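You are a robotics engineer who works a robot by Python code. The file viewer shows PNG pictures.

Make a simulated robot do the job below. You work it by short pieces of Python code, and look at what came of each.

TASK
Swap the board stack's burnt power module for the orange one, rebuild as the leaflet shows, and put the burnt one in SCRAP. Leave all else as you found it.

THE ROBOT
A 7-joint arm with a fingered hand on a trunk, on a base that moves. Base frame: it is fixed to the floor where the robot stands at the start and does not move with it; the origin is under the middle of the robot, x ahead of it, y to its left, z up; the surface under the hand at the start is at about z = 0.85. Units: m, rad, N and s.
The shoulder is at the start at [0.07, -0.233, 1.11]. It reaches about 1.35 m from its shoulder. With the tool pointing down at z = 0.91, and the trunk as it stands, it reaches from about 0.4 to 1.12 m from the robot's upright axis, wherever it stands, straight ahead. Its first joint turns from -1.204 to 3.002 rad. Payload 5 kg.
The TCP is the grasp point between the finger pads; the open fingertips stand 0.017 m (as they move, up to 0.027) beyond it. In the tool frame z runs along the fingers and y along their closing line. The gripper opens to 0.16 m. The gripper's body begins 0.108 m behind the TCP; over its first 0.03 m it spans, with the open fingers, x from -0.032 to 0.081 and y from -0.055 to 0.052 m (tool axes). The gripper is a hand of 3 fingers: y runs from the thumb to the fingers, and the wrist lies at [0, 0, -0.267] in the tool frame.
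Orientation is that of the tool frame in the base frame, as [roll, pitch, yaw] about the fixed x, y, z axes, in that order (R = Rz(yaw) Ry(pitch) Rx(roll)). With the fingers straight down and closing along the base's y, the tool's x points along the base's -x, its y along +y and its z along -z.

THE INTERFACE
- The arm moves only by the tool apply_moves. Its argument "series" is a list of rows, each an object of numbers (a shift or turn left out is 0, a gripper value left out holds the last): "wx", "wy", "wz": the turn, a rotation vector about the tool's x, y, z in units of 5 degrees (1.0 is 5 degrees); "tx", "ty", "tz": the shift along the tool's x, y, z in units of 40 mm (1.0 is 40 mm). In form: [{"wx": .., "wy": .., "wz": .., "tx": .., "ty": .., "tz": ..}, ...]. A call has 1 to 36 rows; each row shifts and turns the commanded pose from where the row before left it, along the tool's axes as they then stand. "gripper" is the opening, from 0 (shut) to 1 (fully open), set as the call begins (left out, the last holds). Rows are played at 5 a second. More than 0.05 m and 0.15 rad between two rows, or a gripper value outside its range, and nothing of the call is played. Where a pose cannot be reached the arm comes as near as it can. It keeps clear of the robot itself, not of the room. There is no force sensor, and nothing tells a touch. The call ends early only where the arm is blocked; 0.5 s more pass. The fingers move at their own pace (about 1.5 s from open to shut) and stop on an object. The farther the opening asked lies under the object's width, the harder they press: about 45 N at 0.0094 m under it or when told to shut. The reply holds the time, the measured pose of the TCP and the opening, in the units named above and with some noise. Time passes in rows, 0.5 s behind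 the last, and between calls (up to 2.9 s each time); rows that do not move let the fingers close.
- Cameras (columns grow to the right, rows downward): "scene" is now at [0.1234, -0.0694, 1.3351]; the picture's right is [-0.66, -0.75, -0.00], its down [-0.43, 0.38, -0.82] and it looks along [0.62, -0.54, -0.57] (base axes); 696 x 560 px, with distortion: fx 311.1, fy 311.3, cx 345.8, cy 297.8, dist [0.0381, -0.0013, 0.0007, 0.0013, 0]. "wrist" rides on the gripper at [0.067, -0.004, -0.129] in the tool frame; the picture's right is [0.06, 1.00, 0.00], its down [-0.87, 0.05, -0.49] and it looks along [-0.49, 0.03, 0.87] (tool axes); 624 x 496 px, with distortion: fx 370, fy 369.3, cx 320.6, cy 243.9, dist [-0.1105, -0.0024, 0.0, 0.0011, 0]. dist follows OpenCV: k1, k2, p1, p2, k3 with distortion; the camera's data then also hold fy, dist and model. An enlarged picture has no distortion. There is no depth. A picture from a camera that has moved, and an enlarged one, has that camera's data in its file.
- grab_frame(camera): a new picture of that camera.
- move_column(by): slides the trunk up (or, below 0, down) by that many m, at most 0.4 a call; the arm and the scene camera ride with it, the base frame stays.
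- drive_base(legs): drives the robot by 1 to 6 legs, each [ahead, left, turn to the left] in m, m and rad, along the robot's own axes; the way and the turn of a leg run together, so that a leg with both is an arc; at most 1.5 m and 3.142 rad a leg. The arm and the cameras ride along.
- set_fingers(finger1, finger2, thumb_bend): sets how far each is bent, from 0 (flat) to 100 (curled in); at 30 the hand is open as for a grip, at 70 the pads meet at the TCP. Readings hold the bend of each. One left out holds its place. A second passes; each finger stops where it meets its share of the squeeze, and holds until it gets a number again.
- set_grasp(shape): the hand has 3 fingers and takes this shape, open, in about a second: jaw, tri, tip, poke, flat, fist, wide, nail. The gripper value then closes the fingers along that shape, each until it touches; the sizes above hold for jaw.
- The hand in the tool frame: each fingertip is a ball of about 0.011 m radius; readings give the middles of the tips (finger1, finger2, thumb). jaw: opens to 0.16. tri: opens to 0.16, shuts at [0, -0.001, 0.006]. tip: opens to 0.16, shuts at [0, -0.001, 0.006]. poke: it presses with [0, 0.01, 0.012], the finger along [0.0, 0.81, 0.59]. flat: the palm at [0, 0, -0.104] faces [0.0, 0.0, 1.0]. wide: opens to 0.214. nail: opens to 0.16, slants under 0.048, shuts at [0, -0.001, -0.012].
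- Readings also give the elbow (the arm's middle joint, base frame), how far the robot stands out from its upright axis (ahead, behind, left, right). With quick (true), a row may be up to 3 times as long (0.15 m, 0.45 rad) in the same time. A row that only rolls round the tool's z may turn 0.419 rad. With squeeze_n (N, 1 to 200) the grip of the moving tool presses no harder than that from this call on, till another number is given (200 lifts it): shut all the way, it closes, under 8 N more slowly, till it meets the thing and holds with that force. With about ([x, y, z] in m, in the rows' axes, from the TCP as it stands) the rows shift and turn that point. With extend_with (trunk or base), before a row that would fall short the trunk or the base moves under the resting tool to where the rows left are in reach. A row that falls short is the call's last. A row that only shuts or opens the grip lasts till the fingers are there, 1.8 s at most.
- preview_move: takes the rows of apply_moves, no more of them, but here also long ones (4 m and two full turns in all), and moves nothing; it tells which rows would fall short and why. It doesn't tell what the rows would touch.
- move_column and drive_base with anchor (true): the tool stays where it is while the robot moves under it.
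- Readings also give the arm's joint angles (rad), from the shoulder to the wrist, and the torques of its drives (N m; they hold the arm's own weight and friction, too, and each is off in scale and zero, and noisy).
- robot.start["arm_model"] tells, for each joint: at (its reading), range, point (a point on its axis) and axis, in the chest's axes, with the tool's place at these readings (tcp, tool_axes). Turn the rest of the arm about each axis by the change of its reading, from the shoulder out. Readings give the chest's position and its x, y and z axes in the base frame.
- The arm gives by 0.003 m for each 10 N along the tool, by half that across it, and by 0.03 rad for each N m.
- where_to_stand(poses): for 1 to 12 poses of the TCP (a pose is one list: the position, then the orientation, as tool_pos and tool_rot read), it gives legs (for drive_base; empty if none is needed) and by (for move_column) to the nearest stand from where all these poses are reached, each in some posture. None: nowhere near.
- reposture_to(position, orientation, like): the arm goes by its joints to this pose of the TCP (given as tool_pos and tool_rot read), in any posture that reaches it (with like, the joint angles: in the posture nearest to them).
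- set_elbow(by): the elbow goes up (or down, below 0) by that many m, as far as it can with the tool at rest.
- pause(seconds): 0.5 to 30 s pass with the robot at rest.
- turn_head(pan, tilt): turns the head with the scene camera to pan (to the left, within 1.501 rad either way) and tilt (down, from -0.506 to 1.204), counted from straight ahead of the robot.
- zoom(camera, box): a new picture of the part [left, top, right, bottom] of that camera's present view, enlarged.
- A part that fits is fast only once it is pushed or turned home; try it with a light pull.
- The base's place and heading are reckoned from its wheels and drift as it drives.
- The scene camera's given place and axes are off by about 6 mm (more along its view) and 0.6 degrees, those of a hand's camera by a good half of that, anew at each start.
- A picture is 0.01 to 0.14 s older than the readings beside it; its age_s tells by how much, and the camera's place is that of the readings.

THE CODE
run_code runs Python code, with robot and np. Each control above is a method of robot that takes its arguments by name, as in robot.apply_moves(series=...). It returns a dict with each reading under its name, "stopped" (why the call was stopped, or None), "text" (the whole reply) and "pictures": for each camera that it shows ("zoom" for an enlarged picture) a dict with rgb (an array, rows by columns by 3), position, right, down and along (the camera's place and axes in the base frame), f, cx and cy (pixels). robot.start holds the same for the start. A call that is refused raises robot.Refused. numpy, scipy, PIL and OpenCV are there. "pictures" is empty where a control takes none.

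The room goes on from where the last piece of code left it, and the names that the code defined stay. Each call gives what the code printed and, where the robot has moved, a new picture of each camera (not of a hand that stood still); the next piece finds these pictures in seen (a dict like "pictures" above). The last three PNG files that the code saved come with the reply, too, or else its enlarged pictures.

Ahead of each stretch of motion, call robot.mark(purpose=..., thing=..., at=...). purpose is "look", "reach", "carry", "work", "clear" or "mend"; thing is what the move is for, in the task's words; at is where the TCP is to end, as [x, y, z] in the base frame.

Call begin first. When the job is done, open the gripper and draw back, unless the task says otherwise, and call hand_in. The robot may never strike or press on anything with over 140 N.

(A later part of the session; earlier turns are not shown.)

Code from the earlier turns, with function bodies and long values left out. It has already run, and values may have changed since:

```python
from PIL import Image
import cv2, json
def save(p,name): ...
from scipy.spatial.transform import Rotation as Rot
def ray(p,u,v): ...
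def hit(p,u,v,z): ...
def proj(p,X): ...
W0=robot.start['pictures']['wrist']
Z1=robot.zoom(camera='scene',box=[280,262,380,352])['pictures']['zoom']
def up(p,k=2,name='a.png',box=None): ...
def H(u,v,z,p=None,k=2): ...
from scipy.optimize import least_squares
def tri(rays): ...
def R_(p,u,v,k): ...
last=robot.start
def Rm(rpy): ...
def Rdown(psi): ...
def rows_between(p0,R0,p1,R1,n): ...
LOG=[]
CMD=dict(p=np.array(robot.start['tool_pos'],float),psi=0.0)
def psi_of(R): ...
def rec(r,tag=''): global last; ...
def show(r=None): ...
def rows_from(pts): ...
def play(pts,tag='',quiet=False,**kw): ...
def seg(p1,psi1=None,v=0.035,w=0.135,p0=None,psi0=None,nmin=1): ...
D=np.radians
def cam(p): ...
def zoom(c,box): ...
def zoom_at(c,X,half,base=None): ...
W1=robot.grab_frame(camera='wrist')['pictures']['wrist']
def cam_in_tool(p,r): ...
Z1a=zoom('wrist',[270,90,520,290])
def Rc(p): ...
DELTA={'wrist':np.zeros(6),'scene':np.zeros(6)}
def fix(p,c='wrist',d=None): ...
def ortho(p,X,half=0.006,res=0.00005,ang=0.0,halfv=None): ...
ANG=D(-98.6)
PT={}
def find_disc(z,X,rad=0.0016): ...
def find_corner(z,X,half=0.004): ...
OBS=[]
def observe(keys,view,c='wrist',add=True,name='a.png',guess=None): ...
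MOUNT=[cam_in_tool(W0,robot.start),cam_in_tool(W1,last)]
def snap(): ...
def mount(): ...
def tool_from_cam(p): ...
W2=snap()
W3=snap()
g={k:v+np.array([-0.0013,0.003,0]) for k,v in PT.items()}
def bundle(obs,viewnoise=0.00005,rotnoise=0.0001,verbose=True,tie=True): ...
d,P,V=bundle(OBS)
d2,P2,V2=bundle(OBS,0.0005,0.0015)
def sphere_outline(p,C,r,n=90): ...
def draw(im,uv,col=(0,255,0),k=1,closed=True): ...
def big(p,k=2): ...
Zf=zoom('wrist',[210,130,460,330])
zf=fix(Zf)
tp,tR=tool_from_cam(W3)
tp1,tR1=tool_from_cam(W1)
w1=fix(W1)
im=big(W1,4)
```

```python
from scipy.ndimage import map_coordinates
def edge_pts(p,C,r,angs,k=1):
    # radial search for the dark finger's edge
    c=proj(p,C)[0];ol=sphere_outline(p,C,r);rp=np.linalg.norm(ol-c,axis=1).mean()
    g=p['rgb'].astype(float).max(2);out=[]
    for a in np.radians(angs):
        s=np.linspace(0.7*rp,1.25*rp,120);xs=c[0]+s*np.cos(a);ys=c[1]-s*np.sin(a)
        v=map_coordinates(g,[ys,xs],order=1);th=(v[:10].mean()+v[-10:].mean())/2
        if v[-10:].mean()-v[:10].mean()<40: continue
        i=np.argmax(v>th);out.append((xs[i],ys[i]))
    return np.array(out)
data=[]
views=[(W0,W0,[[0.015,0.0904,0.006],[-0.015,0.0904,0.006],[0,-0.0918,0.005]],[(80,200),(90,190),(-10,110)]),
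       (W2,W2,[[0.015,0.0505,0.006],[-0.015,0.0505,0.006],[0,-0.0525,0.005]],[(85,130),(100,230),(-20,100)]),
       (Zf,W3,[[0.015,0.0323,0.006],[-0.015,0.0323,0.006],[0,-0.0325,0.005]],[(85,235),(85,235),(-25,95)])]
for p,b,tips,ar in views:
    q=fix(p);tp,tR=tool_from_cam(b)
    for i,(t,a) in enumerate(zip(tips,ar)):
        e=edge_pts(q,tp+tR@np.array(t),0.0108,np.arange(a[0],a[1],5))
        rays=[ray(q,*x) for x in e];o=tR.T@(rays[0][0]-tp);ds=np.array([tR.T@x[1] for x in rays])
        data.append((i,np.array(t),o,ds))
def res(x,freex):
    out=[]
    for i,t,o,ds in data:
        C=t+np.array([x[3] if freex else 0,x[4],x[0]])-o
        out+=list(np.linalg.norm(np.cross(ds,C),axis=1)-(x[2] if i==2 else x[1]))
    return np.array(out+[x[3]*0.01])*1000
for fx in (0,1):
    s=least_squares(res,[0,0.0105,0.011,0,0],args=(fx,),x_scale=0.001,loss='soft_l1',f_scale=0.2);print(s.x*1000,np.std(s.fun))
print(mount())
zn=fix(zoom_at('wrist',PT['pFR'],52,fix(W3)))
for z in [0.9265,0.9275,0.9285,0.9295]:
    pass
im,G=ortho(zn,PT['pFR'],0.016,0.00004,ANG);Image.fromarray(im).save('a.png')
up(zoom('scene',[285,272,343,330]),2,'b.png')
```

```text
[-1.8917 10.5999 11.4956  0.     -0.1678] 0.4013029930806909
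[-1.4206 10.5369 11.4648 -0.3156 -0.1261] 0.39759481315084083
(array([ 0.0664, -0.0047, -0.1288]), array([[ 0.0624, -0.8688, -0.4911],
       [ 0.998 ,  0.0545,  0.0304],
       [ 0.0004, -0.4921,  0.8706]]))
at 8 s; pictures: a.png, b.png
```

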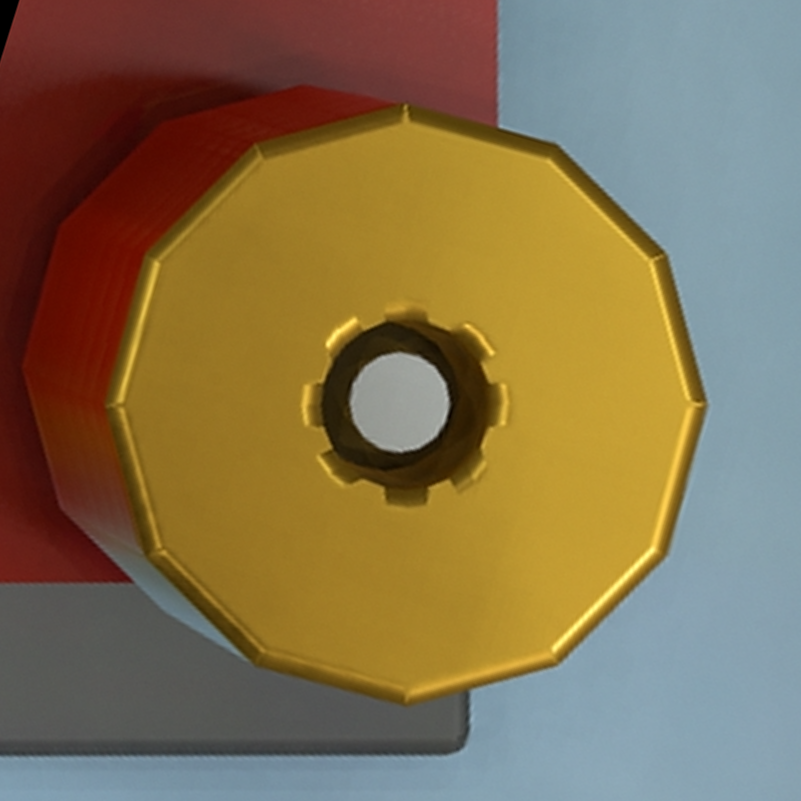

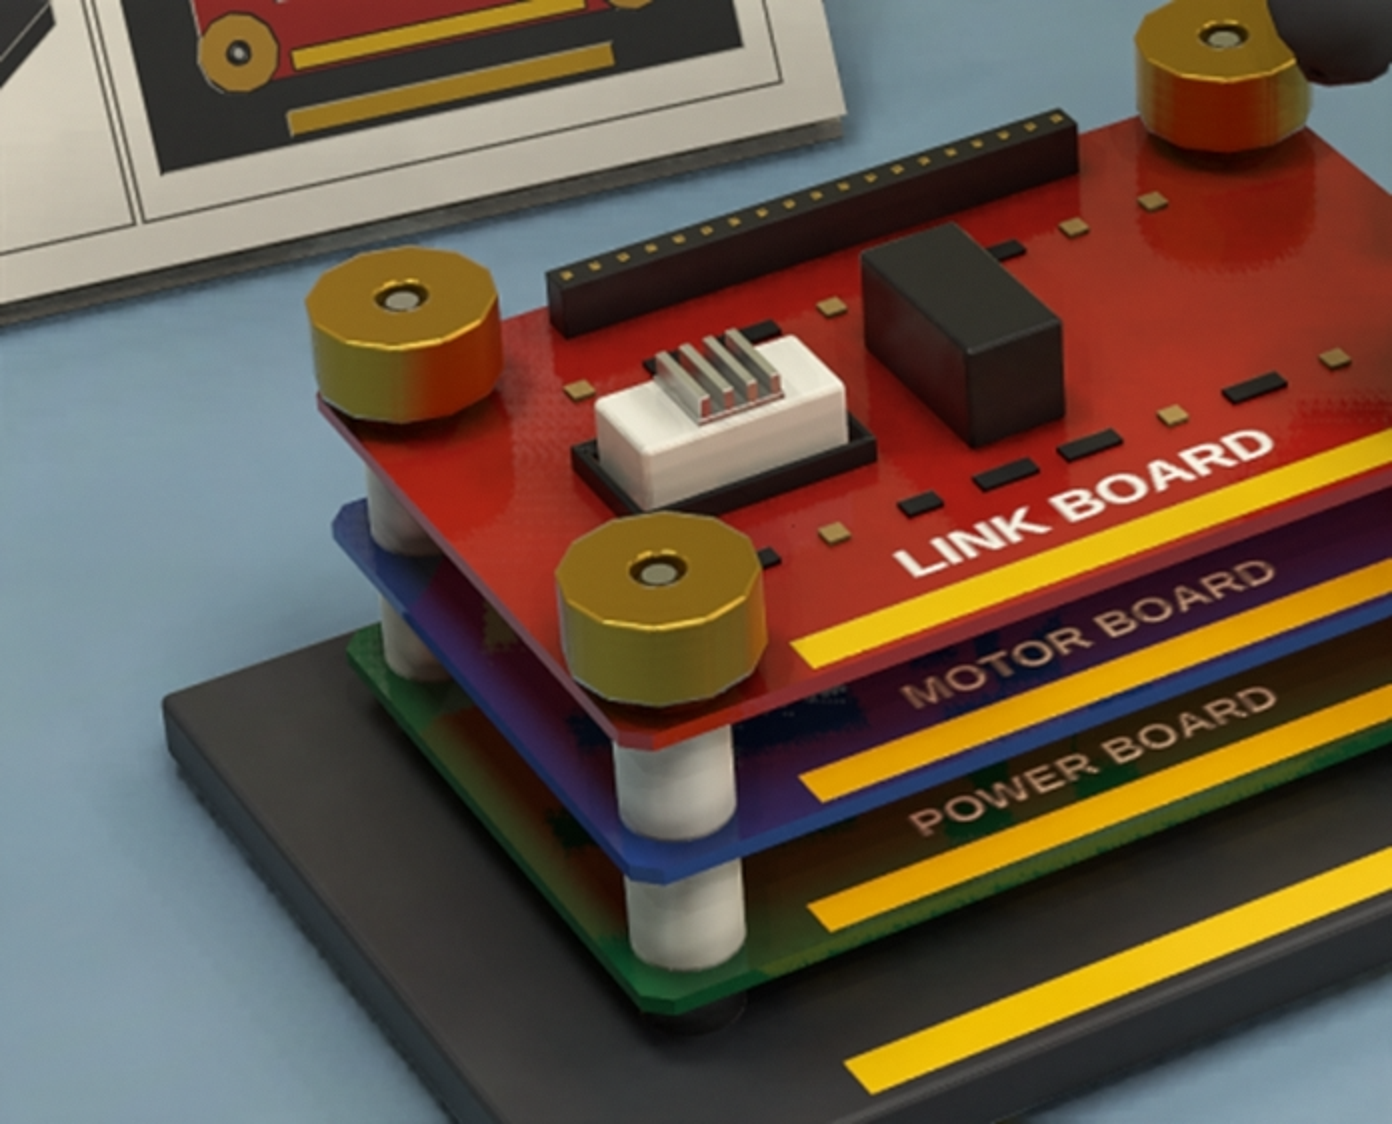

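```python
DELTA['wrist'][:3]+=mount()[1].T@np.array([0,0,0.0016])
for k in PT: PT[k]=PT[k]-[0,0,0.0016]
def frame_from_posts():
    c=np.mean([PT[k] for k in ['pFR','pFL','pBR','pBL']],0)
    u=(PT['pFR']-PT['pFL']+PT['pBR']-PT['pBL'])/2;return c,np.arctan2(u[1],u[0])
C0,ANG=frame_from_posts();print(C0,np.degrees(ANG))
def UV(X):
    d=np.array(X)-C0;c,s=np.cos(ANG),np.sin(ANG);return np.array([d[0]*c+d[1]*s,-d[0]*s+d[1]*c,X[2]])*1000
def XY(u,v,z):
    c,s=np.cos(ANG),np.sin(ANG);return np.array([C0[0]+u*c-v*s,C0[1]+u*s+v*c,z])
for k in PT: print(k,UV(PT[k]))
# calibrate the scene zoom Z1 on the same points
pxs=dict(pFL=(465,493),pFR=(1018,300),pBR=(830,148),pBL=(301,316),s1=(1047,650),s4=(1030,633),s2=(604,828),s3=(586,807),r1=(976,406),r4=(960,390),r2=(567,555),r3=(551,537))
def res(d):
    q=fix(Z1,d=d);return np.concatenate([proj(q,PT[k])[0]-((np.array(uv)+.5)/2-.5) for k,uv in pxs.items()]+[d[:3]/0.006*0.5,d[3:]/0.01*0.5])
s=least_squares(res,np.zeros(6),x_scale=0.001);DELTA['scene']=s.x;print(s.x,s.fun)
z1=fix(Z1,'scene');z1a=fix(Z1a);
def T2(a,b):
    X,e=tri([R_(z1,*a,2),R_(z1a,*b,2)]);return UV(X),round(e[0]*1000,2)
print('header top R front',T2((737,203),(343,838)),'L front',T2((404,307),(807,855)),'L back',T2((395,297),(805,877)),'R back',T2((727,193),(343,860)))
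print('block FL',T2((667,345),(679,577)),'FR',T2((725,329),(586,572)),'BL',T2((598,284),(654,743)),'BR',T2((655,267),(561,740)))
print('white FL',T2((455,410),(940,620)),'FR',T2((587,371),(752,612)),'BL',T2((425,379),(922,703)),'BR',T2((553,339),(738,696)))
print('fin',T2((497,383),(892,632)),T2((543,368),(815,628)))
print('plate',T2((422,915),(1143,155)),T2((1215,597),(57,103)))
for n,uv in dict(A=(425,950),B=(1216,628),C=(150,605)).items():
    print(n,[UV(H(*uv,z,z1)) for z in (0.852,0.854)])
print('blue stripe',T2((976,491),(328,294)),T2((572,640),(910,321)),'green',T2((976,570),(323,263)),T2((578,724),(869,289)))
```

```text
[ 0.6407 -0.4487  0.9263] -98.47768345430853
pFR [ 59.9764 -34.9812 926.2168]
pFL [-60.1519 -35.0408 926.2548]
pBR [ 60.0363  34.9812 926.2107]
pBL [-59.8608  35.0408 926.3369]
s1 [ 49.9203 -62.0938 861.7144]
s2 [-50.1824 -62.1367 861.7525]
s3 [-50.158  -55.0935 861.7525]
s4 [ 49.9757 -55.0525 861.7905]
r1 [ 44.9489 -43.5747 911.9864]
r2 [-45.2522 -43.6004 912.0072]
r3 [-45.152  -37.5053 912.0072]
r4 [ 44.9313 -37.5118 912.0281]
[-0.0023 -0.0002  0.0031  0.0035 -0.0061 -0.0001] [ 0.6765  0.0883 -0.2078 -0.0539  0.0611 -0.3351  0.6712  0.2346  0.3324  0.6535 -0.962  -0.1327  0.0487  0.2677  0.0875  0.5167  0.416  -0.6731 -0.1677
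 -0.0768 -0.6865 -0.602  -0.2913  0.0989 -0.1911 -0.0169  0.2544  0.1729 -0.307  -0.0064]
header top R front (array([ 38.291 ,  36.9655, 919.0584]), np.float64(0.31)) L front (array([-37.6718,  36.6601, 919.8872]), np.float64(0.08)) L back (array([-37.8781,  40.4229, 920.4043]), np.float64(0.08)) R back (array([ 38.0785,  40.7487, 919.6602]), np.float64(0.36))
block FL (array([ -6.4621, -14.2831, 927.8269]), np.float64(0.13)) FR (array([  6.6733, -13.8263, 926.5406]), np.float64(0.24)) BL (array([ -6.996 ,  12.7477, 927.6379]), np.float64(0.22)) BR (array([  6.6503,  13.937 , 926.1167]), np.float64(0.06))
white FL (array([-47.932 ,  -7.0839, 923.6762]), np.float64(0.55)) FR (array([-19.9198,  -6.8297, 922.4666]), np.float64(0.27)) BL (array([-48.0583,   6.2798, 923.6462]), np.float64(0.04)) BR (array([-20.179 ,   6.9515, 922.4967]), np.float64(0.01))
fin (array([-39.312 ,  -6.857 , 926.9809]), np.float64(0.11)) (array([-28.6858,  -6.023 , 925.7705]), np.float64(0.38))
plate (array([-89.375 , -64.735 , 860.9664]), np.float64(0.05)) (array([ 89.1255, -64.7104, 860.8846]), np.float64(0.1))
A [array([-89.2768, -64.1585, 852.    ]), array([-90.1494, -66.2349, 854.    ])]
B [array([ 90.3042, -63.8748, 852.    ]), array([ 88.6857, -65.9524, 854.    ])]
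C [array([-89.6178,  61.123 , 852.    ]), array([-90.4891,  58.5263, 854.    ])]
blue stripe (array([ 44.8907, -43.5931, 891.5404]), np.float64(0.01)) (array([-45.1443, -43.6416, 892.0752]), np.float64(0.01)) green (array([ 44.937 , -43.7763, 872.3299]), np.float64(0.04)) (array([-45.0564, -43.5755, 871.987 ]), np.float64(0.0))
at 8 s; pictures: none, as the robot has not moved
```

```python
def mount():
    n=len(MOUNT);t=(np.sum([m[0] for m in MOUNT],0)+4*np.array([0.0669,-0.0042,-0.1288]))/(n+4)
    U,_,Vt=np.linalg.svd(np.mean([m[1] for m in MOUNT],0));return t,U@Vt
NOW={}
def state(pr=True):
    p=snap();tp,tR=tool_from_cam(p);NOW.update(w=p,p=tp,R=tR,off=tp-CMD['p'])
    e=Rot.from_matrix(tR@Rdown(CMD['psi']).T).as_rotvec()
    if pr: print('  TCP',tp,'off mm',(tp-CMD['p'])*1000,'rot mrad',e*1000)
    return tp
def in_tool(X): return NOW['R'].T@(np.array(X)-NOW['p'])*1000
tp,tR=tool_from_cam(W3);off=tp-CMD['p'];print(mount()[0],off,Rot.from_matrix(tR@Rdown(CMD['psi']).T).as_rotvec())
tgt=np.array([*PT['pFR'][:2],0.9315])
robot.mark(purpose='reach',thing='front right nut',at=list(tgt))
play(seg(tgt-off,v=0.009),'down',gripper=0.2);state();print(in_tool(PT['pFR']))
up(zoom('wrist',[230,150,430,310]),1.5,'a.png')
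up(zoom('scene',[325,262,385,320]),1.5,'b.png')
```

```text
[ 0.0666 -0.0044 -0.1288] [0.0005 0.0005 0.0007] [ 0.0013  0.0036 -0.0015]
t 9.0 stop None cmd [ 0.5968 -0.5033  0.9308] -120.0 err mm [-1.2657  1.0065  1.815 ] rot err [0.0004 0.0027 0.0008] w 0.031
   j [-0.347, 2.196, 0.323, 2.084, -1.189, 0.45, 2.906] tq [26.38, 28.55, 12.4, -5.43, 0.09, 0.0, 0.23] tips [[0.0146, 0.0255, 0.0055], [-0.0145, 0.0265, 0.0062], [0.0, -0.0268, 0.005]] chest z 1.1095
  TCP [ 0.596  -0.5036  0.9318] off mm [-0.7978 -0.2698  1.0425] rot mrad [0.3932 2.3102 1.5856]
[1.2833 0.7291 5.6081]
at 9 s; pictures: scene, wrist, a.png, b.png
```

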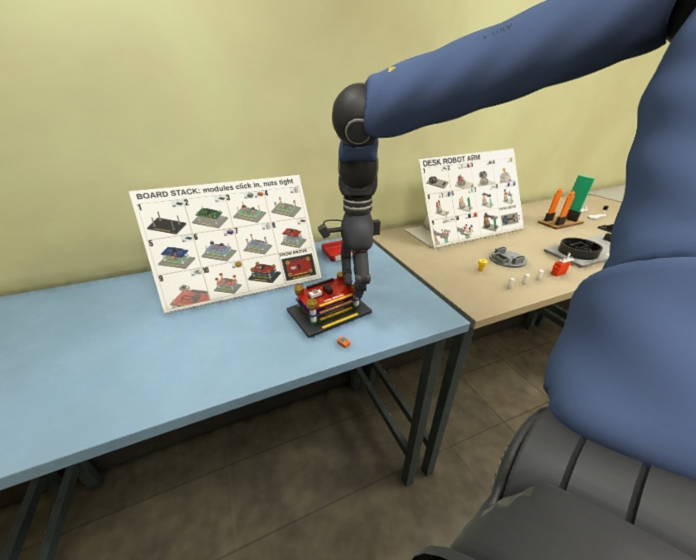

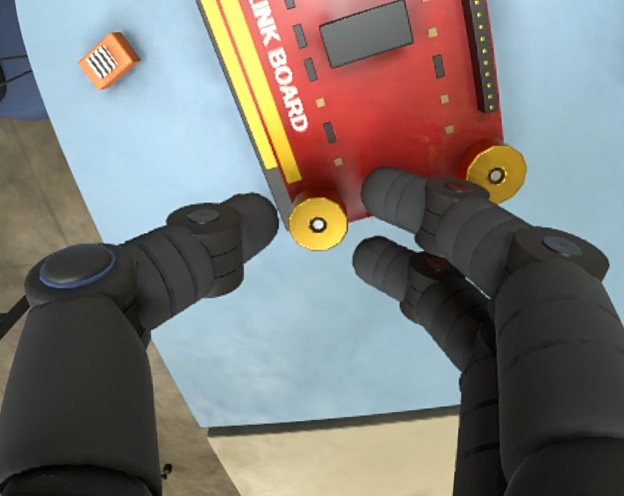

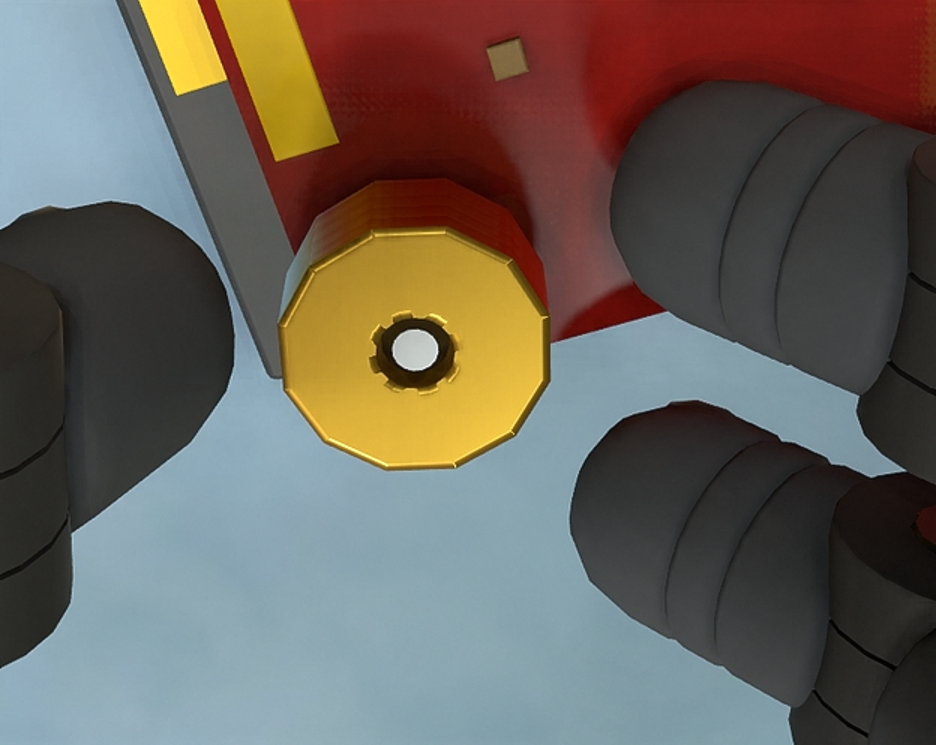

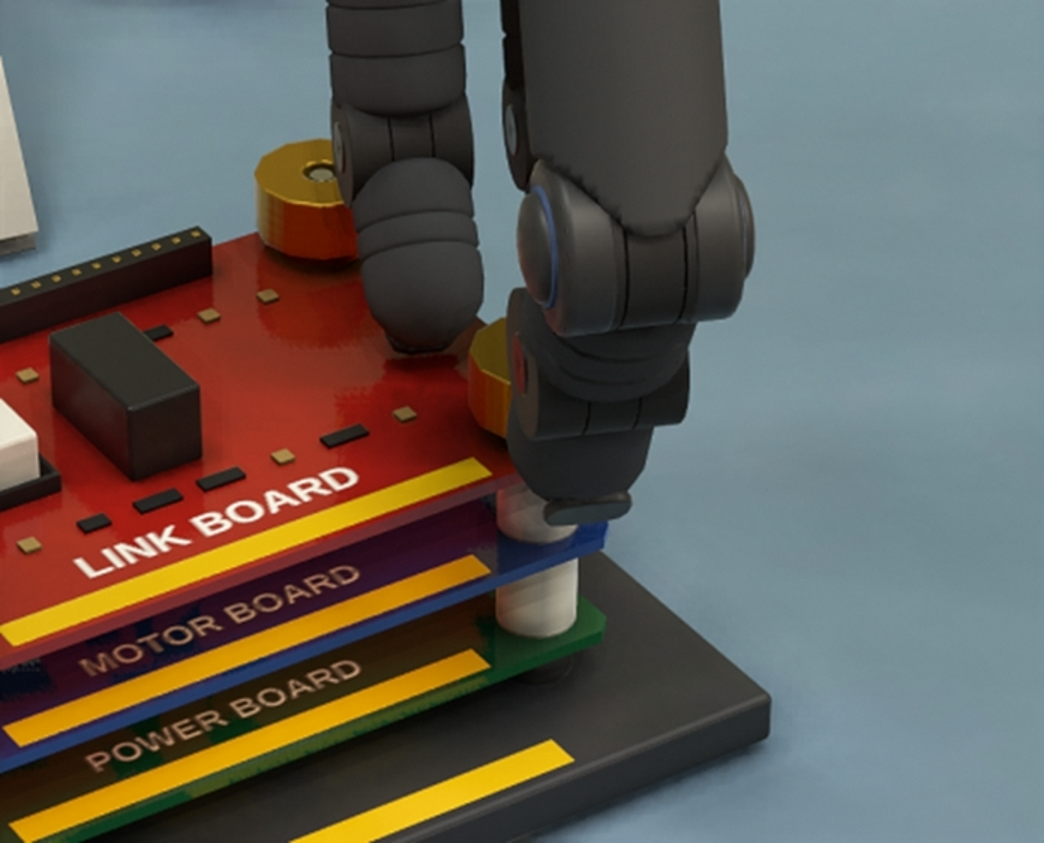

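```python
o=observe(['pFR','pBR','s1','r1','r4'],4,name='c.png')
SB=zoom('scene',[280,262,380,352])
e=PT['pFR']-NOW['p'];e[2]=0
robot.mark(purpose='work',thing='front right nut',at=list(tgt))
q=CMD['p']+e
play([(q,CMD['psi'])],'close',gripper=0.0,squeeze_n=20);state();print(in_tool(PT['pFR']));print(last['text'])
o=observe(['pFR','pBR','s1','r1','r4'],5,add=False,name='c.png')
up(zoom('wrist',[230,150,430,310]),1.5,'a.png')
```

```text
pFR [ 0.5968 -0.5042  0.9262] [-0.4549 -1.3622 -0.    ] 1.99
pBR [ 0.6662 -0.5146  0.9262] [-0.1847 -1.3526  0.    ] 2.06
s1 [ 0.5715 -0.4901  0.8617] [-0.3537 -1.1858  0.    ] 0
r1 [ 0.5906 -0.488   0.912 ] [-0.3684 -1.2847  0.    ] 0
r4 [ 0.5965 -0.4888  0.912 ] [-0.4149 -1.257   0.    ] 0
t 9.6 stop None cmd [ 0.598  -0.5026  0.9308] -120.0 err mm [-0.8246  0.6555  2.115 ] rot err [0.0004 0.0027 0.0008] w 0.0191
   j [-0.351, 2.197, 0.326, 2.082, -1.187, 0.452, 2.908] tq [28.18, 28.08, 12.73, -5.31, 0.11, -0.51, 0.09] tips [[0.0147, 0.0198, 0.0064], [-0.0155, 0.0206, 0.0063], [0.0, -0.0226, 0.0051]] chest z 1.1095
  TCP [ 0.5979 -0.5029  0.9334] off mm [-0.1412 -0.3223  2.5893] rot mrad [-0.3746  3.8048  1.4895]
[-0.2661 -0.573   7.1599]
t: 9.6
tool_pos: [0.5972, -0.5019, 0.9329]
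tool_rot: [-3.139, 0.001, 1.048]
grip_width: 0.0191
shape: tri
bend: [65.0, 65.0, 66.0]
fingertips: [[0.0147, 0.0198, 0.0064], [-0.0155, 0.0206, 0.0063], [0.0, -0.0226, 0.0051]]
joint angles: [-0.351, 2.197, 0.326, 2.082, -1.187, 0.452, 2.908]
joint torques: [28.18, 28.08, 12.73, -5.31, 0.11, -0.51, 0.09]
elbow: [0.2192, -0.6829, 1.4159]
joints allow a turn about the tool's z of: [0.0, -5.934]
trunk travel left (down, up): [-0.5, 0.44]
robot x, y, heading: [0.0003, 0.0034, -0.008]
stands out: [0.673, 0.28, 0.28, 0.791]
chest position: [0.0038, -0.006, 1.1095]
chest axes: [[1.0, 0.0, -0.0029], [0.0, 1.0, 0.0052], [0.0029, -0.0052, 1.0]]
head pan, tilt: [-0.716, 0.602]
pFR [ 0.5973 -0.5052  0.9262] [ 0.051  -2.4118 -0.    ] 1.94
pBR [ 0.6672 -0.5157  0.9262] [ 0.7974 -2.4571  0.    ] 1.99
s1 [ 0.5718 -0.4911  0.8617] [-0.1055 -2.2339  0.    ] 0
r1 [ 0.5911 -0.489   0.912 ] [ 0.1561 -2.3191  0.    ] 0
r4 [ 0.597  -0.4899  0.912 ] [ 0.0773 -2.3622  0.    ] 0
at 10 s; pictures: scene, wrist, c.png, a.png
```

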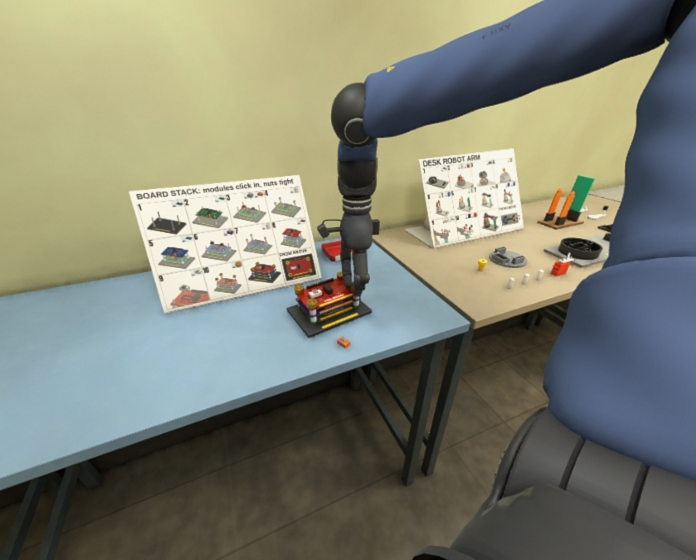

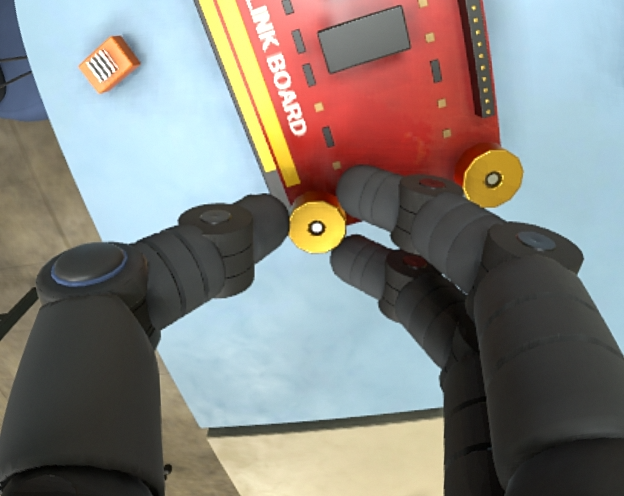

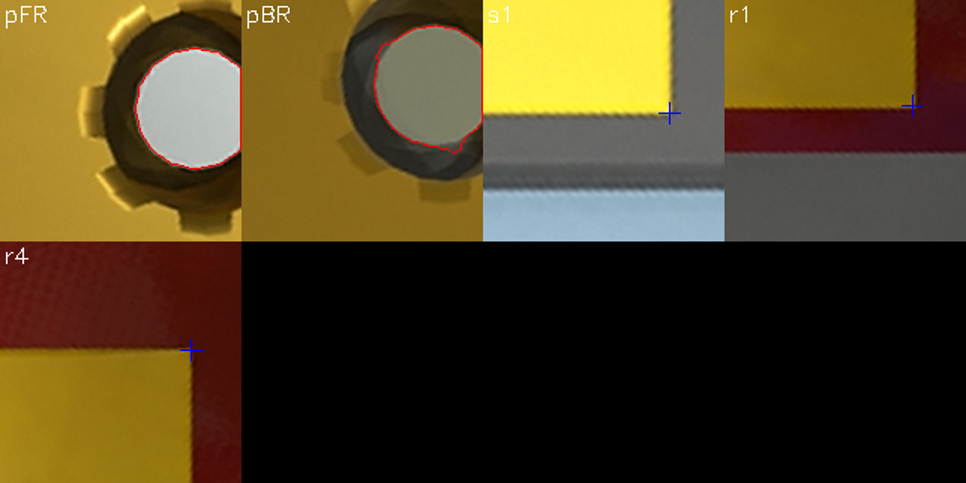

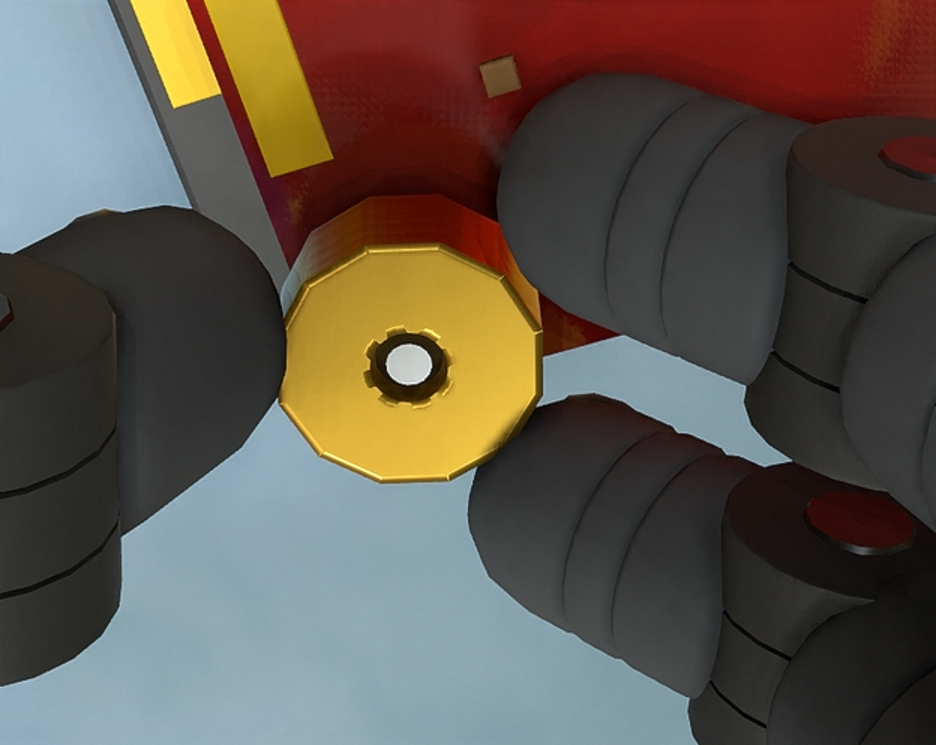

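```python
def T(R,p): M=np.eye(4);M[:3,:3]=R;M[:3,3]=p;return M
def Tv(x): return T(Rot.from_rotvec(x[3:6]).as_matrix(),x[:3])
def Tc(p): return T(Rc(p),p['position'])
def dT(A,B):  # A relative to B, in base axes
    return np.concatenate([A[:3,3]-B[:3,3],Rot.from_matrix(A[:3,:3]@B[:3,:3].T).as_rotvec()])
g={k:v+np.array([0,-0.0024,0]) for k,v in PT.items()}
o=observe(['pFR','pBR','s1','r1','r4'],5,guess=g,name='c.png')
MODEL=dict(pFR=(60,-35,64.5),pFL=(-60,-35,64.5),pBR=(60,35,64.5),pBL=(-60,35,64.5),s1=(50,-62,0),s2=(-50,-62,0),s3=(-50,-55,0),s4=(50,-55,0),r1=(45,-43.5,50.2),r2=(-45,-43.5,50.2),r3=(-45,-37.5,50.2),r4=(45,-37.5,50.2))
VIEW={0:dict(r=robot.start,cam=cam(W0),cmd=(np.array(robot.start['tool_pos']),0.0),free=True)}
for v,tag in [(1,'in1'),(2,'in2'),(3,'in3'),(4,'down'),(5,'close')]:
    L=[l for l in LOG if l['tag']==tag][-1];VIEW[v]=dict(r=L['r'],cam=[o for o in OBS if o['view']==v][0]['cam'],cmd=L['cmd'],free=v!=5)
# fingertip rays in the camera frame
TIPD=[]
for p,b,tips,ar in views:
    q=fix(p);tp,tR=tool_from_cam(b)
    for i,(t,a) in enumerate(zip(tips,ar)):
        e=edge_pts(q,tp+tR@(np.array(t)),0.0108,np.arange(a[0],a[1],5))
        TIPD.append((i,np.array(t),np.array([Rc(p).T@ray(p,*x)[1] for x in e])))
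CAL=dict(X=None)
def calib(verbose=True,usetips=True):
    vs=sorted(VIEW);t0,R0=mount();M0=T(R0,t0)
    def un(x):
        X=M0@Tv(x[:6]);S=x[6:10];zz=x[10:12];rr=x[12:14];M=M0@Tv(x[14:20])
        Ts={v:T(Rot.from_rotvec(x[23+6*i:26+6*i]).as_matrix()@Rdown(VIEW[v]['cmd'][1]),VIEW[v]['cmd'][0]+x[20+6*i:23+6*i]) for i,v in enumerate(vs)}
        return X,S,zz,rr,M,Ts
    def pt(k,S,zz):
        u,v,z=np.array(MODEL[k])/1000;z+={'p':zz[0],'r':zz[1]}.get(k[0],0);c,s=np.cos(S[3]),np.sin(S[3])
        return np.array([S[0]+u*c-v*s,S[1]+u*s+v*c,S[2]+z,1])
    def res(x):
        X,S,zz,rr,M,Ts=un(x);out=[];inv={v:np.linalg.inv(Ts[v]@X) for v in vs}
        for o in OBS:
            if o['view'] not in inv: continue
            c=inv[o['view']]@pt(o['k'],S,zz);out+=list((c[:2]/c[2]-o['xy'])*c[2]/0.00008)
        sg=np.array([0.0006]*3+[0.0013]*3)
        for v in vs:
            r=VIEW[v]['r'];out+=list(dT(T(Rm(r['tool_rot']),r['tool_pos']),Ts[v])/sg)
            out+=list(dT(Tc(VIEW[v]['cam'])@np.linalg.inv(M),Ts[v])/sg)
        out+=list(x[:3]/0.003)+list(x[3:6]/0.006)+list(x[14:17]/0.0003)+list(x[17:20]/0.001)+list(zz/0.001)+list((rr-[0.0106,0.0115])/0.001)
        if usetips:
            for i,t,ds in TIPD:
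                e=np.linalg.norm(np.cross(ds@X[:3,:3].T,t-X[:3,3]),axis=1)-rr[int(i==2)]
                out+=list(e/0.0004/np.sqrt(len(e)/2))
        return np.array(out)
    x0=np.concatenate([DELTA['wrist'],[*C0[:2],0.8617,ANG],[0,0,0.0106,0.0115],np.zeros(6+6*len(vs))])
    s=least_squares(res,x0,x_scale=0.001,loss='soft_l1',f_scale=2);X,S,zz,rr,M,Ts=un(s.x)
    sd=np.sqrt(np.diag(np.linalg.inv(s.jac.T@s.jac)))
    if verbose:
        print('cost',s.cost,'delta',s.x[:6]*1000,'sd',sd[:6]*1000);print('S',S,sd[6:10]*1000,'zz',zz*1000,'rr',rr*1000,'X',X[:3,3]*1000)
        for i,v in enumerate(vs):
            r=VIEW[v]['r']
            print(v,'off',s.x[20+6*i:26+6*i]*1000,'| read',dT(T(Rm(r['tool_rot']),r['tool_pos']),Ts[v])[:3]*1000,'cam',dT(Tc(VIEW[v]['cam'])@np.linalg.inv(M),Ts[v])[:3]*1000,'FR in tool',(np.linalg.inv(Ts[v])@pt('pFR',S,zz))[:3]*1000)
    return dict(X=X,S=S,zz=zz,Ts=Ts,PT={k:pt(k,S,zz)[:3] for k in MODEL},M=M)
c_=calib(usetips=False);CAL=calib()
```

```text
pFR [ 0.5973 -0.5053  0.9262] [ 0.0666 -0.1182 -0.    ] 2.01
pBR [ 0.6672 -0.5157  0.9262] [ 0.786  -0.1267  0.    ] 2.06
s1 [ 0.5718 -0.4911  0.8617] [-0.1052  0.1421  0.    ] 0
r1 [ 0.591 -0.489  0.912] [0.0852 0.0631 0.    ] 0
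r4 [ 0.597  -0.4899  0.912 ] [0.1061 0.0626 0.    ] 0
cost 20.25764804571097 delta [ 1.0979  1.0719  0.5959 -0.5432  2.5081 -3.0864] sd [0.425  1.5263 2.6437 0.857  1.3727 2.1389]
S [ 0.6404 -0.4493  0.8658 -1.7225] [0.3731 0.286  3.0462 2.4992] zz [-0.2699 -0.1644] rr [10.6 11.5] X [  65.3417   -3.0218 -128.77  ]
0 off [ 0.5615 -0.4906 -0.0131 -0.2596  0.9343  0.1385] | read [-0.5615  0.4906  0.0131] cam [ 0.7216 -0.6086  0.266 ] FR in tool [-37.8846 279.141  143.5246]
1 off [-3.0254 -0.3872  4.2474  1.7268  1.564   1.6755] | read [-0.3746 -0.1128 -1.0474] cam [-0.0852  0.1029  0.1295] FR in tool [-10.3421  -1.315  104.1724]
2 off [-1.0167  0.6217  1.4204  5.081   0.8962  1.8042] | read [ 0.5167 -0.3217  0.0796] cam [ 0.0889  0.1751 -0.8427] FR in tool [ 1.1907 -0.7153 63.3717]
3 off [ 0.3083 -0.1981  1.1047  0.8031  3.6069 -1.8485] | read [ 0.3917 -0.3019 -0.1047] cam [ 0.0698  1.0501 -0.3319] FR in tool [ 0.0518 -1.6958 26.0564]
4 off [-0.5624  0.1255  1.138   0.3062  2.7692  1.2214] | read [-0.7034  0.8811  0.677 ] cam [-0.2482 -0.1877 -0.1358] FR in tool [0.1993 0.5488 1.867 ]
5 off [-0.5572  0.703   1.8054  0.0842  2.9698  0.9691] | read [-0.2675 -0.0476  0.3096] cam [ 0.4709 -0.9373  0.8031] FR in tool [-1.5814  0.1185  2.5379]
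cost 33.156965658574485 delta [ 1.2238 -0.5165  3.5047 -0.4318  2.2454 -2.9235] sd [0.3591 0.2628 0.5262 0.8486 1.2625 1.8636]
S [ 0.6405 -0.4493  0.8625 -1.7228] [0.3428 0.2546 0.5961 2.2153] zz [-0.2647 -0.1555] rr [10.6983 11.548 ] X [  65.3004   -2.8943 -125.456 ]
0 off [ 0.5448 -0.5044 -0.0135 -0.2607  0.9372  0.1529] | read [-0.5448  0.5044  0.0135] cam [ 0.7324 -0.6143  0.2675] FR in tool [-37.9565 279.1482 146.8435]
1 off [-3.01   -0.4667  4.2588  1.7642  1.5013  1.6408] | read [-0.39   -0.0333 -1.0588] cam [-0.1097  0.1641  0.1191] FR in tool [-10.3617  -1.2476 107.504 ]
2 off [-1.0493  0.5848  1.4239  5.0738  0.8269  1.7995] | read [ 0.5493 -0.2848  0.0761] cam [ 0.1012  0.209  -0.8452] FR in tool [ 1.1695 -0.6384 66.695 ]
3 off [ 0.3067 -0.1458  1.1009  0.7654  3.5737 -1.8416] | read [ 0.3933 -0.3542 -0.1009] cam [ 0.0574  1.0127 -0.3269] FR in tool [ 0.0294 -1.6131 29.3719]
4 off [-0.568   0.1829  1.1355  0.27    2.7271  1.2283] | read [-0.6977  0.8237  0.6794] cam [-0.2566 -0.2304 -0.1323] FR in tool [0.1738 0.6354 5.1841]
5 off [-0.5617  0.7604  1.8025  0.0563  2.9332  0.9758] | read [-0.263  -0.1049  0.3124] cam [ 0.4613 -0.9799  0.8071] FR in tool [-1.6064  0.2043  5.8546]
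at 10 s; pictures: c.png
```

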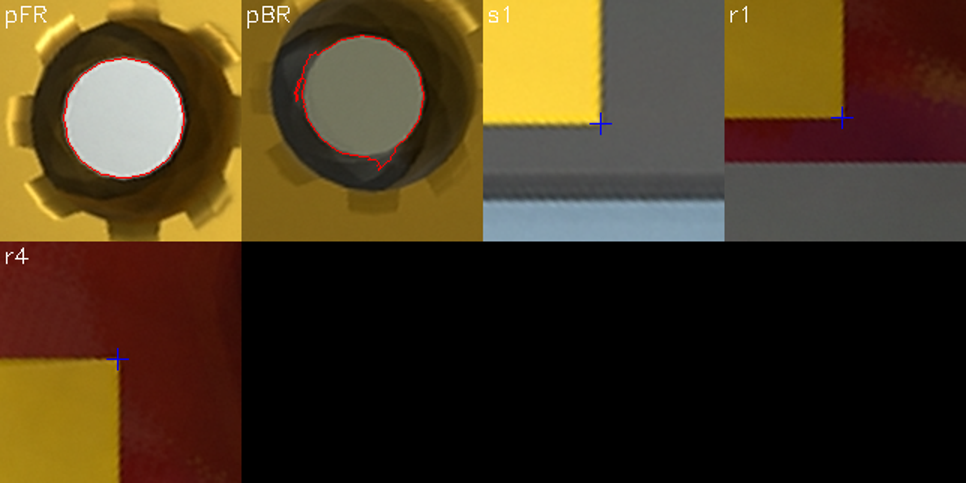

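```python
def adopt(c):
    global C0,ANG,CAL
    CAL=c;PT.update(c['PT']);C0=np.array([c['S'][0],c['S'][1],PT['pFR'][2]]);ANG=c['S'][3]
adopt(CAL)
def find_disc(z,X,rad=0.002):
    im,G=ortho(z,X,0.006,ang=ANG);g=cv2.GaussianBlur(im.astype(np.float32)[...,2],(0,0),1.2)
    n=g.shape[0];c=n//2;rp=rad/0.00005
    yy,xx=np.mgrid[-52:53,-52:53];rr=np.hypot(xx,yy)
    a=((rr<rp-2)&(rr>rp-14)).astype(np.float32);b=((rr>rp+2)&(rr<rp+10)).astype(np.float32)
    sc=cv2.filter2D(g,-1,a/a.sum()-b/b.sum());sub=sc[c-70:c+71,c-70:c+71];i,j=np.unravel_index(sub.argmax(),sub.shape);cy,cx=i+c-70.,j+c-70.
    t=np.linspace(0,2*np.pi,72,endpoint=False);s=np.arange(rp-8,rp+8,0.25)
    for it in range(2):
        v=map_coordinates(g,[cy+np.sin(t)[:,None]*s,cx+np.cos(t)[:,None]*s],order=1)
        dv=-np.gradient(cv2.GaussianBlur(v,(9,1),2),axis=1);r_=s[dv.argmax(1)];w=np.sqrt(np.clip(dv.max(1),0,np.median(dv.max(1)))/np.median(dv.max(1)))
        f=least_squares(lambda x:w*(x[0]*np.cos(t)+x[1]*np.sin(t)+x[2]-r_),[0,0,rp],loss='cauchy',f_scale=0.8);cx+=f.x[0];cy+=f.x[1]
    vis=im.copy();cv2.circle(vis,(int(cx*16),int(cy*16)),int(f.x[2]*16),(255,0,0),1,cv2.LINE_AA,4)
    return G[0,0]+(G[0,1]-G[0,0])*cx+(G[1,0]-G[0,0])*cy,f.x[2]*0.05,cv2.resize(vis,(161,161),interpolation=cv2.INTER_AREA)
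def setpose(p,Tt):
    M=Tt@CAL['X'];q=dict(p);q['position']=M[:3,3];q['right'],q['down'],q['along']=M[:3,:3].T;return q
def wz(X,half=52):
    return setpose(zoom_at('wrist',X,half,setpose(NOW['w'],NOW['T'])),NOW['T'])
def state(pr=True):
    p=snap();A=Tc(p)@np.linalg.inv(CAL['M']);B=T(Rm(last['tool_rot']),last['tool_pos'])
    d=dT(A,B)/2;Tt=T(Rot.from_rotvec(d[3:]).as_matrix()@B[:3,:3],B[:3,3]+d[:3])
    NOW.update(w=p,T0=Tt);settool(Tt,pr)
def settool(Tt,pr=True):
    NOW.update(T=Tt,p=Tt[:3,3].copy(),R=Tt[:3,:3].copy(),off=Tt[:3,3]-CMD['p'])
    if pr: print('  TCP',NOW['p'],'off',dT(Tt,T(Rdown(CMD['psi']),CMD['p']))*1000)
def tiles(vs,name,k=1.2,n=6):
    vs=list(vs)
    if not vs: return
    n=min(n,len(vs))
    while len(vs)%n: vs.append(np.zeros_like(vs[0]))
    up(np.vstack([np.hstack(vs[i:i+n]) for i in range(0,len(vs),n)]),k,name)
def locate(keys,view=None,free=True,name='c.png',pr=True,skip=()):
    for it in range(2):
        base=setpose(NOW['w'],NOW['T']);obs=[];vs=[]
        for k in keys:
            if k in skip: continue
            X=PT[k];u,v=proj(base,X)[0]
            if not(8<u<616 and 8<v<488) or (X-base['position'])@base['along']<0.05: continue
            try:
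                z=wz(X);P,s,vis=(find_disc if k[0]=='p' else find_corner)(z,X)
            except Exception as e: continue
            if k[0]=='p' and abs(s-2.0)>0.15: continue
            u,v=proj(z,P)[0];obs.append(dict(k=k,view=view,xy=np.array([(u-z['cx'])/z['f'],(v-z['cy'])/z['f']])))
            cv2.putText(vis,k,(2,14),0,0.5,(255,255,255),1);vs.append(vis)
        T0=NOW['T0']
        def mk(x): return T(Rot.from_rotvec(x[3:]).as_matrix()@T0[:3,:3],T0[:3,3]+x[:3])
        def res(x,obs):
            I=np.linalg.inv(mk(x)@CAL['X']);out=[]
            for o in obs:
                c=I@np.append(PT[o['k']],1);out+=list((c[:2]/c[2]-o['xy'])*c[2]/0.00008)
            return np.array(out+list(x[:3]/0.0006)+list(x[3:]/0.001))
        s=least_squares(res,np.zeros(6),args=(obs,),x_scale=0.001,loss='soft_l1',f_scale=2)
        e=np.linalg.norm(s.fun[:-6].reshape(-1,2),axis=1)*0.08;good=[o for o,x in zip(obs,e) if x<0.5]
        s=least_squares(res,s.x,args=(good,),x_scale=0.001,loss='soft_l1',f_scale=2)
        settool(mk(s.x),False)
    if pr: print('  feats',{o['k']:round(x,2) for o,x in zip(obs,e.tolist())},'shift from readings',s.x*1000);settool(mk(s.x))
    if name: tiles(vs,name)
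    if view is not None:
        OBS.extend(good);VIEW[view]=dict(r=LOG[-1]['r'],cam=cam(NOW['w']),cmd=(CMD['p'].copy(),CMD['psi']),free=free)
    return good
def roll(psi1,dz=0.0,w=0.40,ease=True):
    d=psi1-CMD['psi'];n=max(1,int(np.ceil(abs(d)/w+(1 if ease and abs(d)>w else 0))))
    ws=np.ones(n)
    if ease and n>2: ws[0]=ws[-1]=0.5
    f=np.cumsum(ws)/ws.sum()
    return [(CMD['p']+[0,0,dz*x],CMD['psi']+d*x) for x in f]
q=np.array([0.5968,-0.5035,0.9308])
pts=[(q,CMD['psi'])]+seg(q,D(-60),p0=q,w=0.14)
play(pts,'loosen');state();locate(list(PT),6,False);print(in_tool(PT['pFR']))
up(wz(PT['pFR'],70),1.5,'a.png')
SB2=zoom('scene',[280,262,380,352]);up(cv2.absdiff(SB['rgb'],SB2['rgb']),1.2,'b.png')
```

```text
t 12.1 stop None cmd [ 0.5968 -0.5035  0.9308] -60.0 err mm [-0.7  0.5  2.1] rot err [-0.0006  0.005   0.0016] w 0.0105
   j [-0.321, 2.248, 0.251, 2.087, -1.11, 0.471, 1.873] tq [24.91, 27.27, 10.41, -6.46, -0.14, -0.17, 0.15] tips [[0.0148, 0.0101, 0.0055], [-0.0145, 0.0121, 0.0058], [0.0008, -0.0204, 0.0042]] chest z 1.1095
  TCP [ 0.5965 -0.5026  0.933 ] off [-0.261   0.9032  2.1727  0.1316  4.8066  2.292 ]
  feats {'pFR': 0.26, 'pBR': 0.4, 's1': 0.05, 's4': 0.05, 'r1': 4.05, 'r3': 0.12, 'r4': 3.21} shift from readings [ 0.0294  0.1478 -0.5497 -0.0825  0.8871  0.6232]
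  TCP [ 0.5966 -0.5024  0.9324] off [-0.2316  1.051   1.623   0.0485  5.6939  2.915 ]
[-0.8694 -0.1757  5.6867]
at 12 s; pictures: scene, wrist, c.png, a.png, b.png
```

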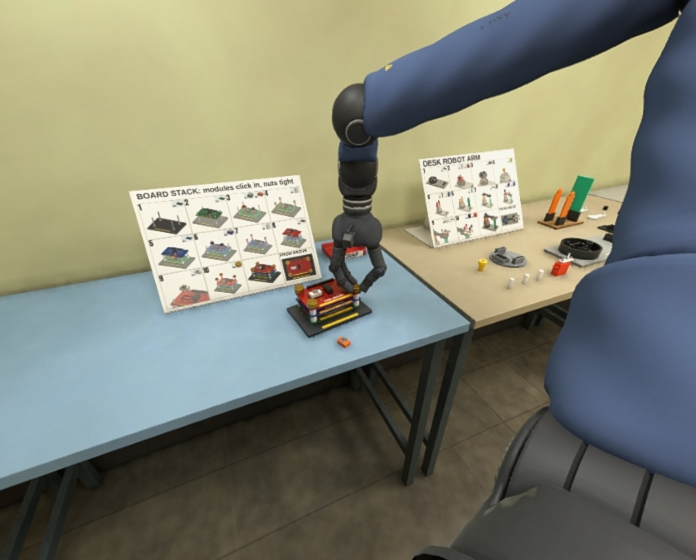

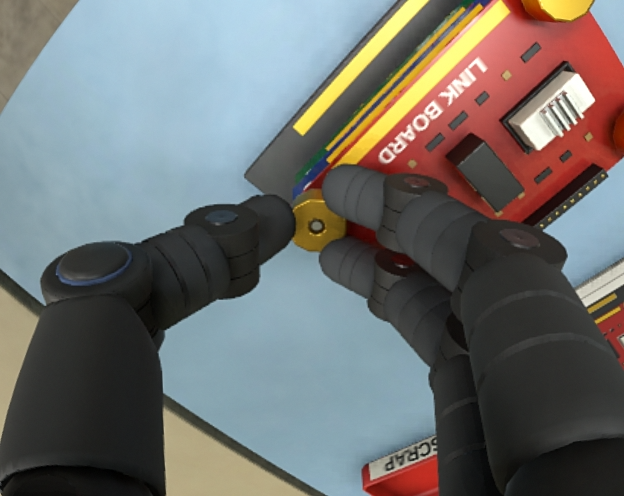

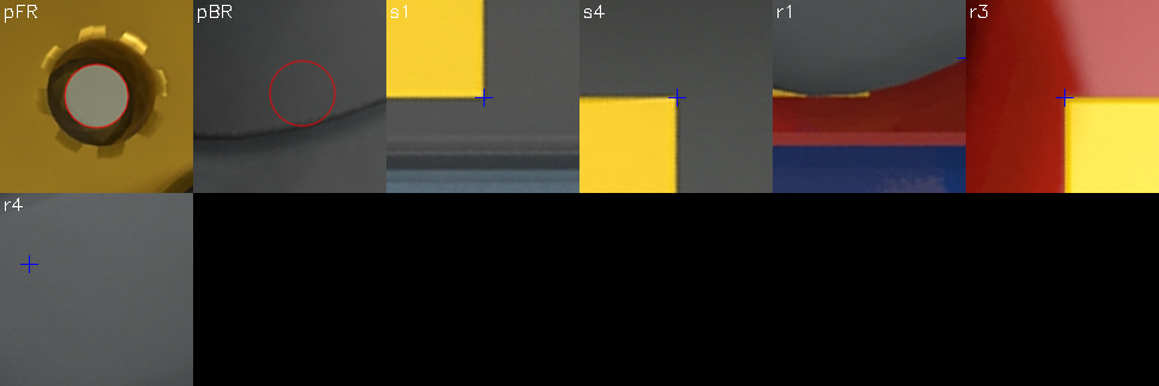

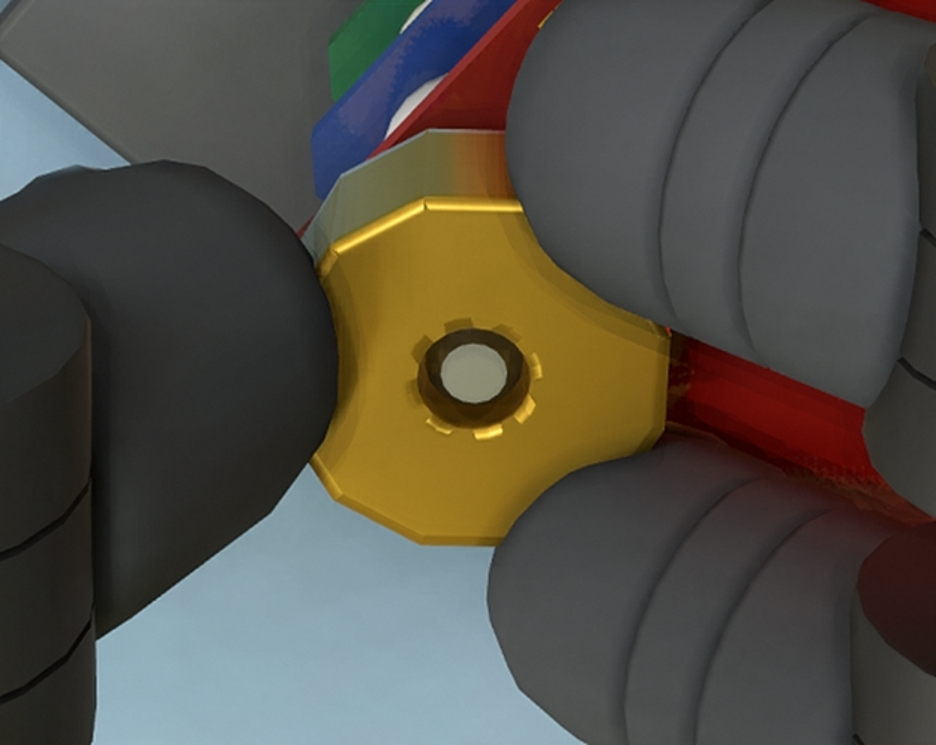

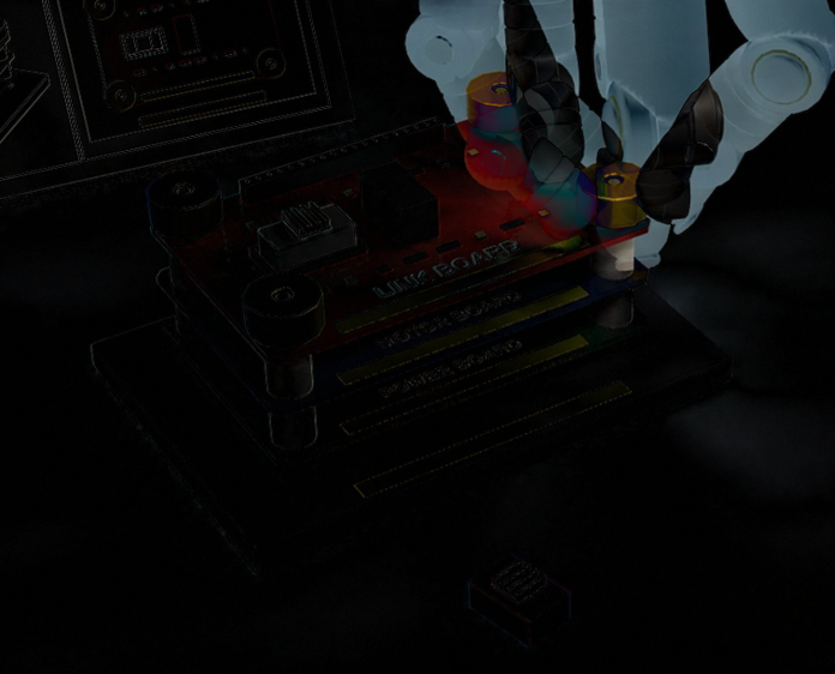

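```python
OBS[:]=[o for o in OBS if not(o['view']==6 and o['k']=='pBR')]
up(zoom('scene',[328,268,386,315]),2,'a.png')
z=wz(PT['pFR']);im,G=ortho(z,PT['pFR'],0.016,0.00004,ANG);Image.fromarray(im).save('b.png')
print(last['text'])
```

```text
t: 12.1
tool_pos: [0.5961, -0.503, 0.9329]
tool_rot: [-3.137, -0.002, 2.096]
grip_width: 0.0105
shape: tri
bend: [70.0, 69.0, 65.0]
fingertips: [[0.0148, 0.0101, 0.0055], [-0.0145, 0.0121, 0.0058], [0.0008, -0.0204, 0.0042]]
joint angles: [-0.321, 2.248, 0.251, 2.087, -1.11, 0.471, 1.873]
joint torques: [24.91, 27.27, 10.41, -6.46, -0.14, -0.17, 0.15]
elbow: [0.2192, -0.6675, 1.4381]
joints allow a turn about the tool's z of: [1.047, -4.887]
trunk travel left (down, up): [-0.5, 0.44]
robot x, y, heading: [0.0003, 0.0034, -0.008]
stands out: [0.666, 0.28, 0.28, 0.774]
chest position: [0.0036, -0.0057, 1.1095]
chest axes: [[1.0, -0.0001, -0.0028], [0.0001, 1.0, 0.0049], [0.0028, -0.0049, 1.0]]
head pan, tilt: [-0.716, 0.602]
at 12 s; pictures: a.png, b.png
```

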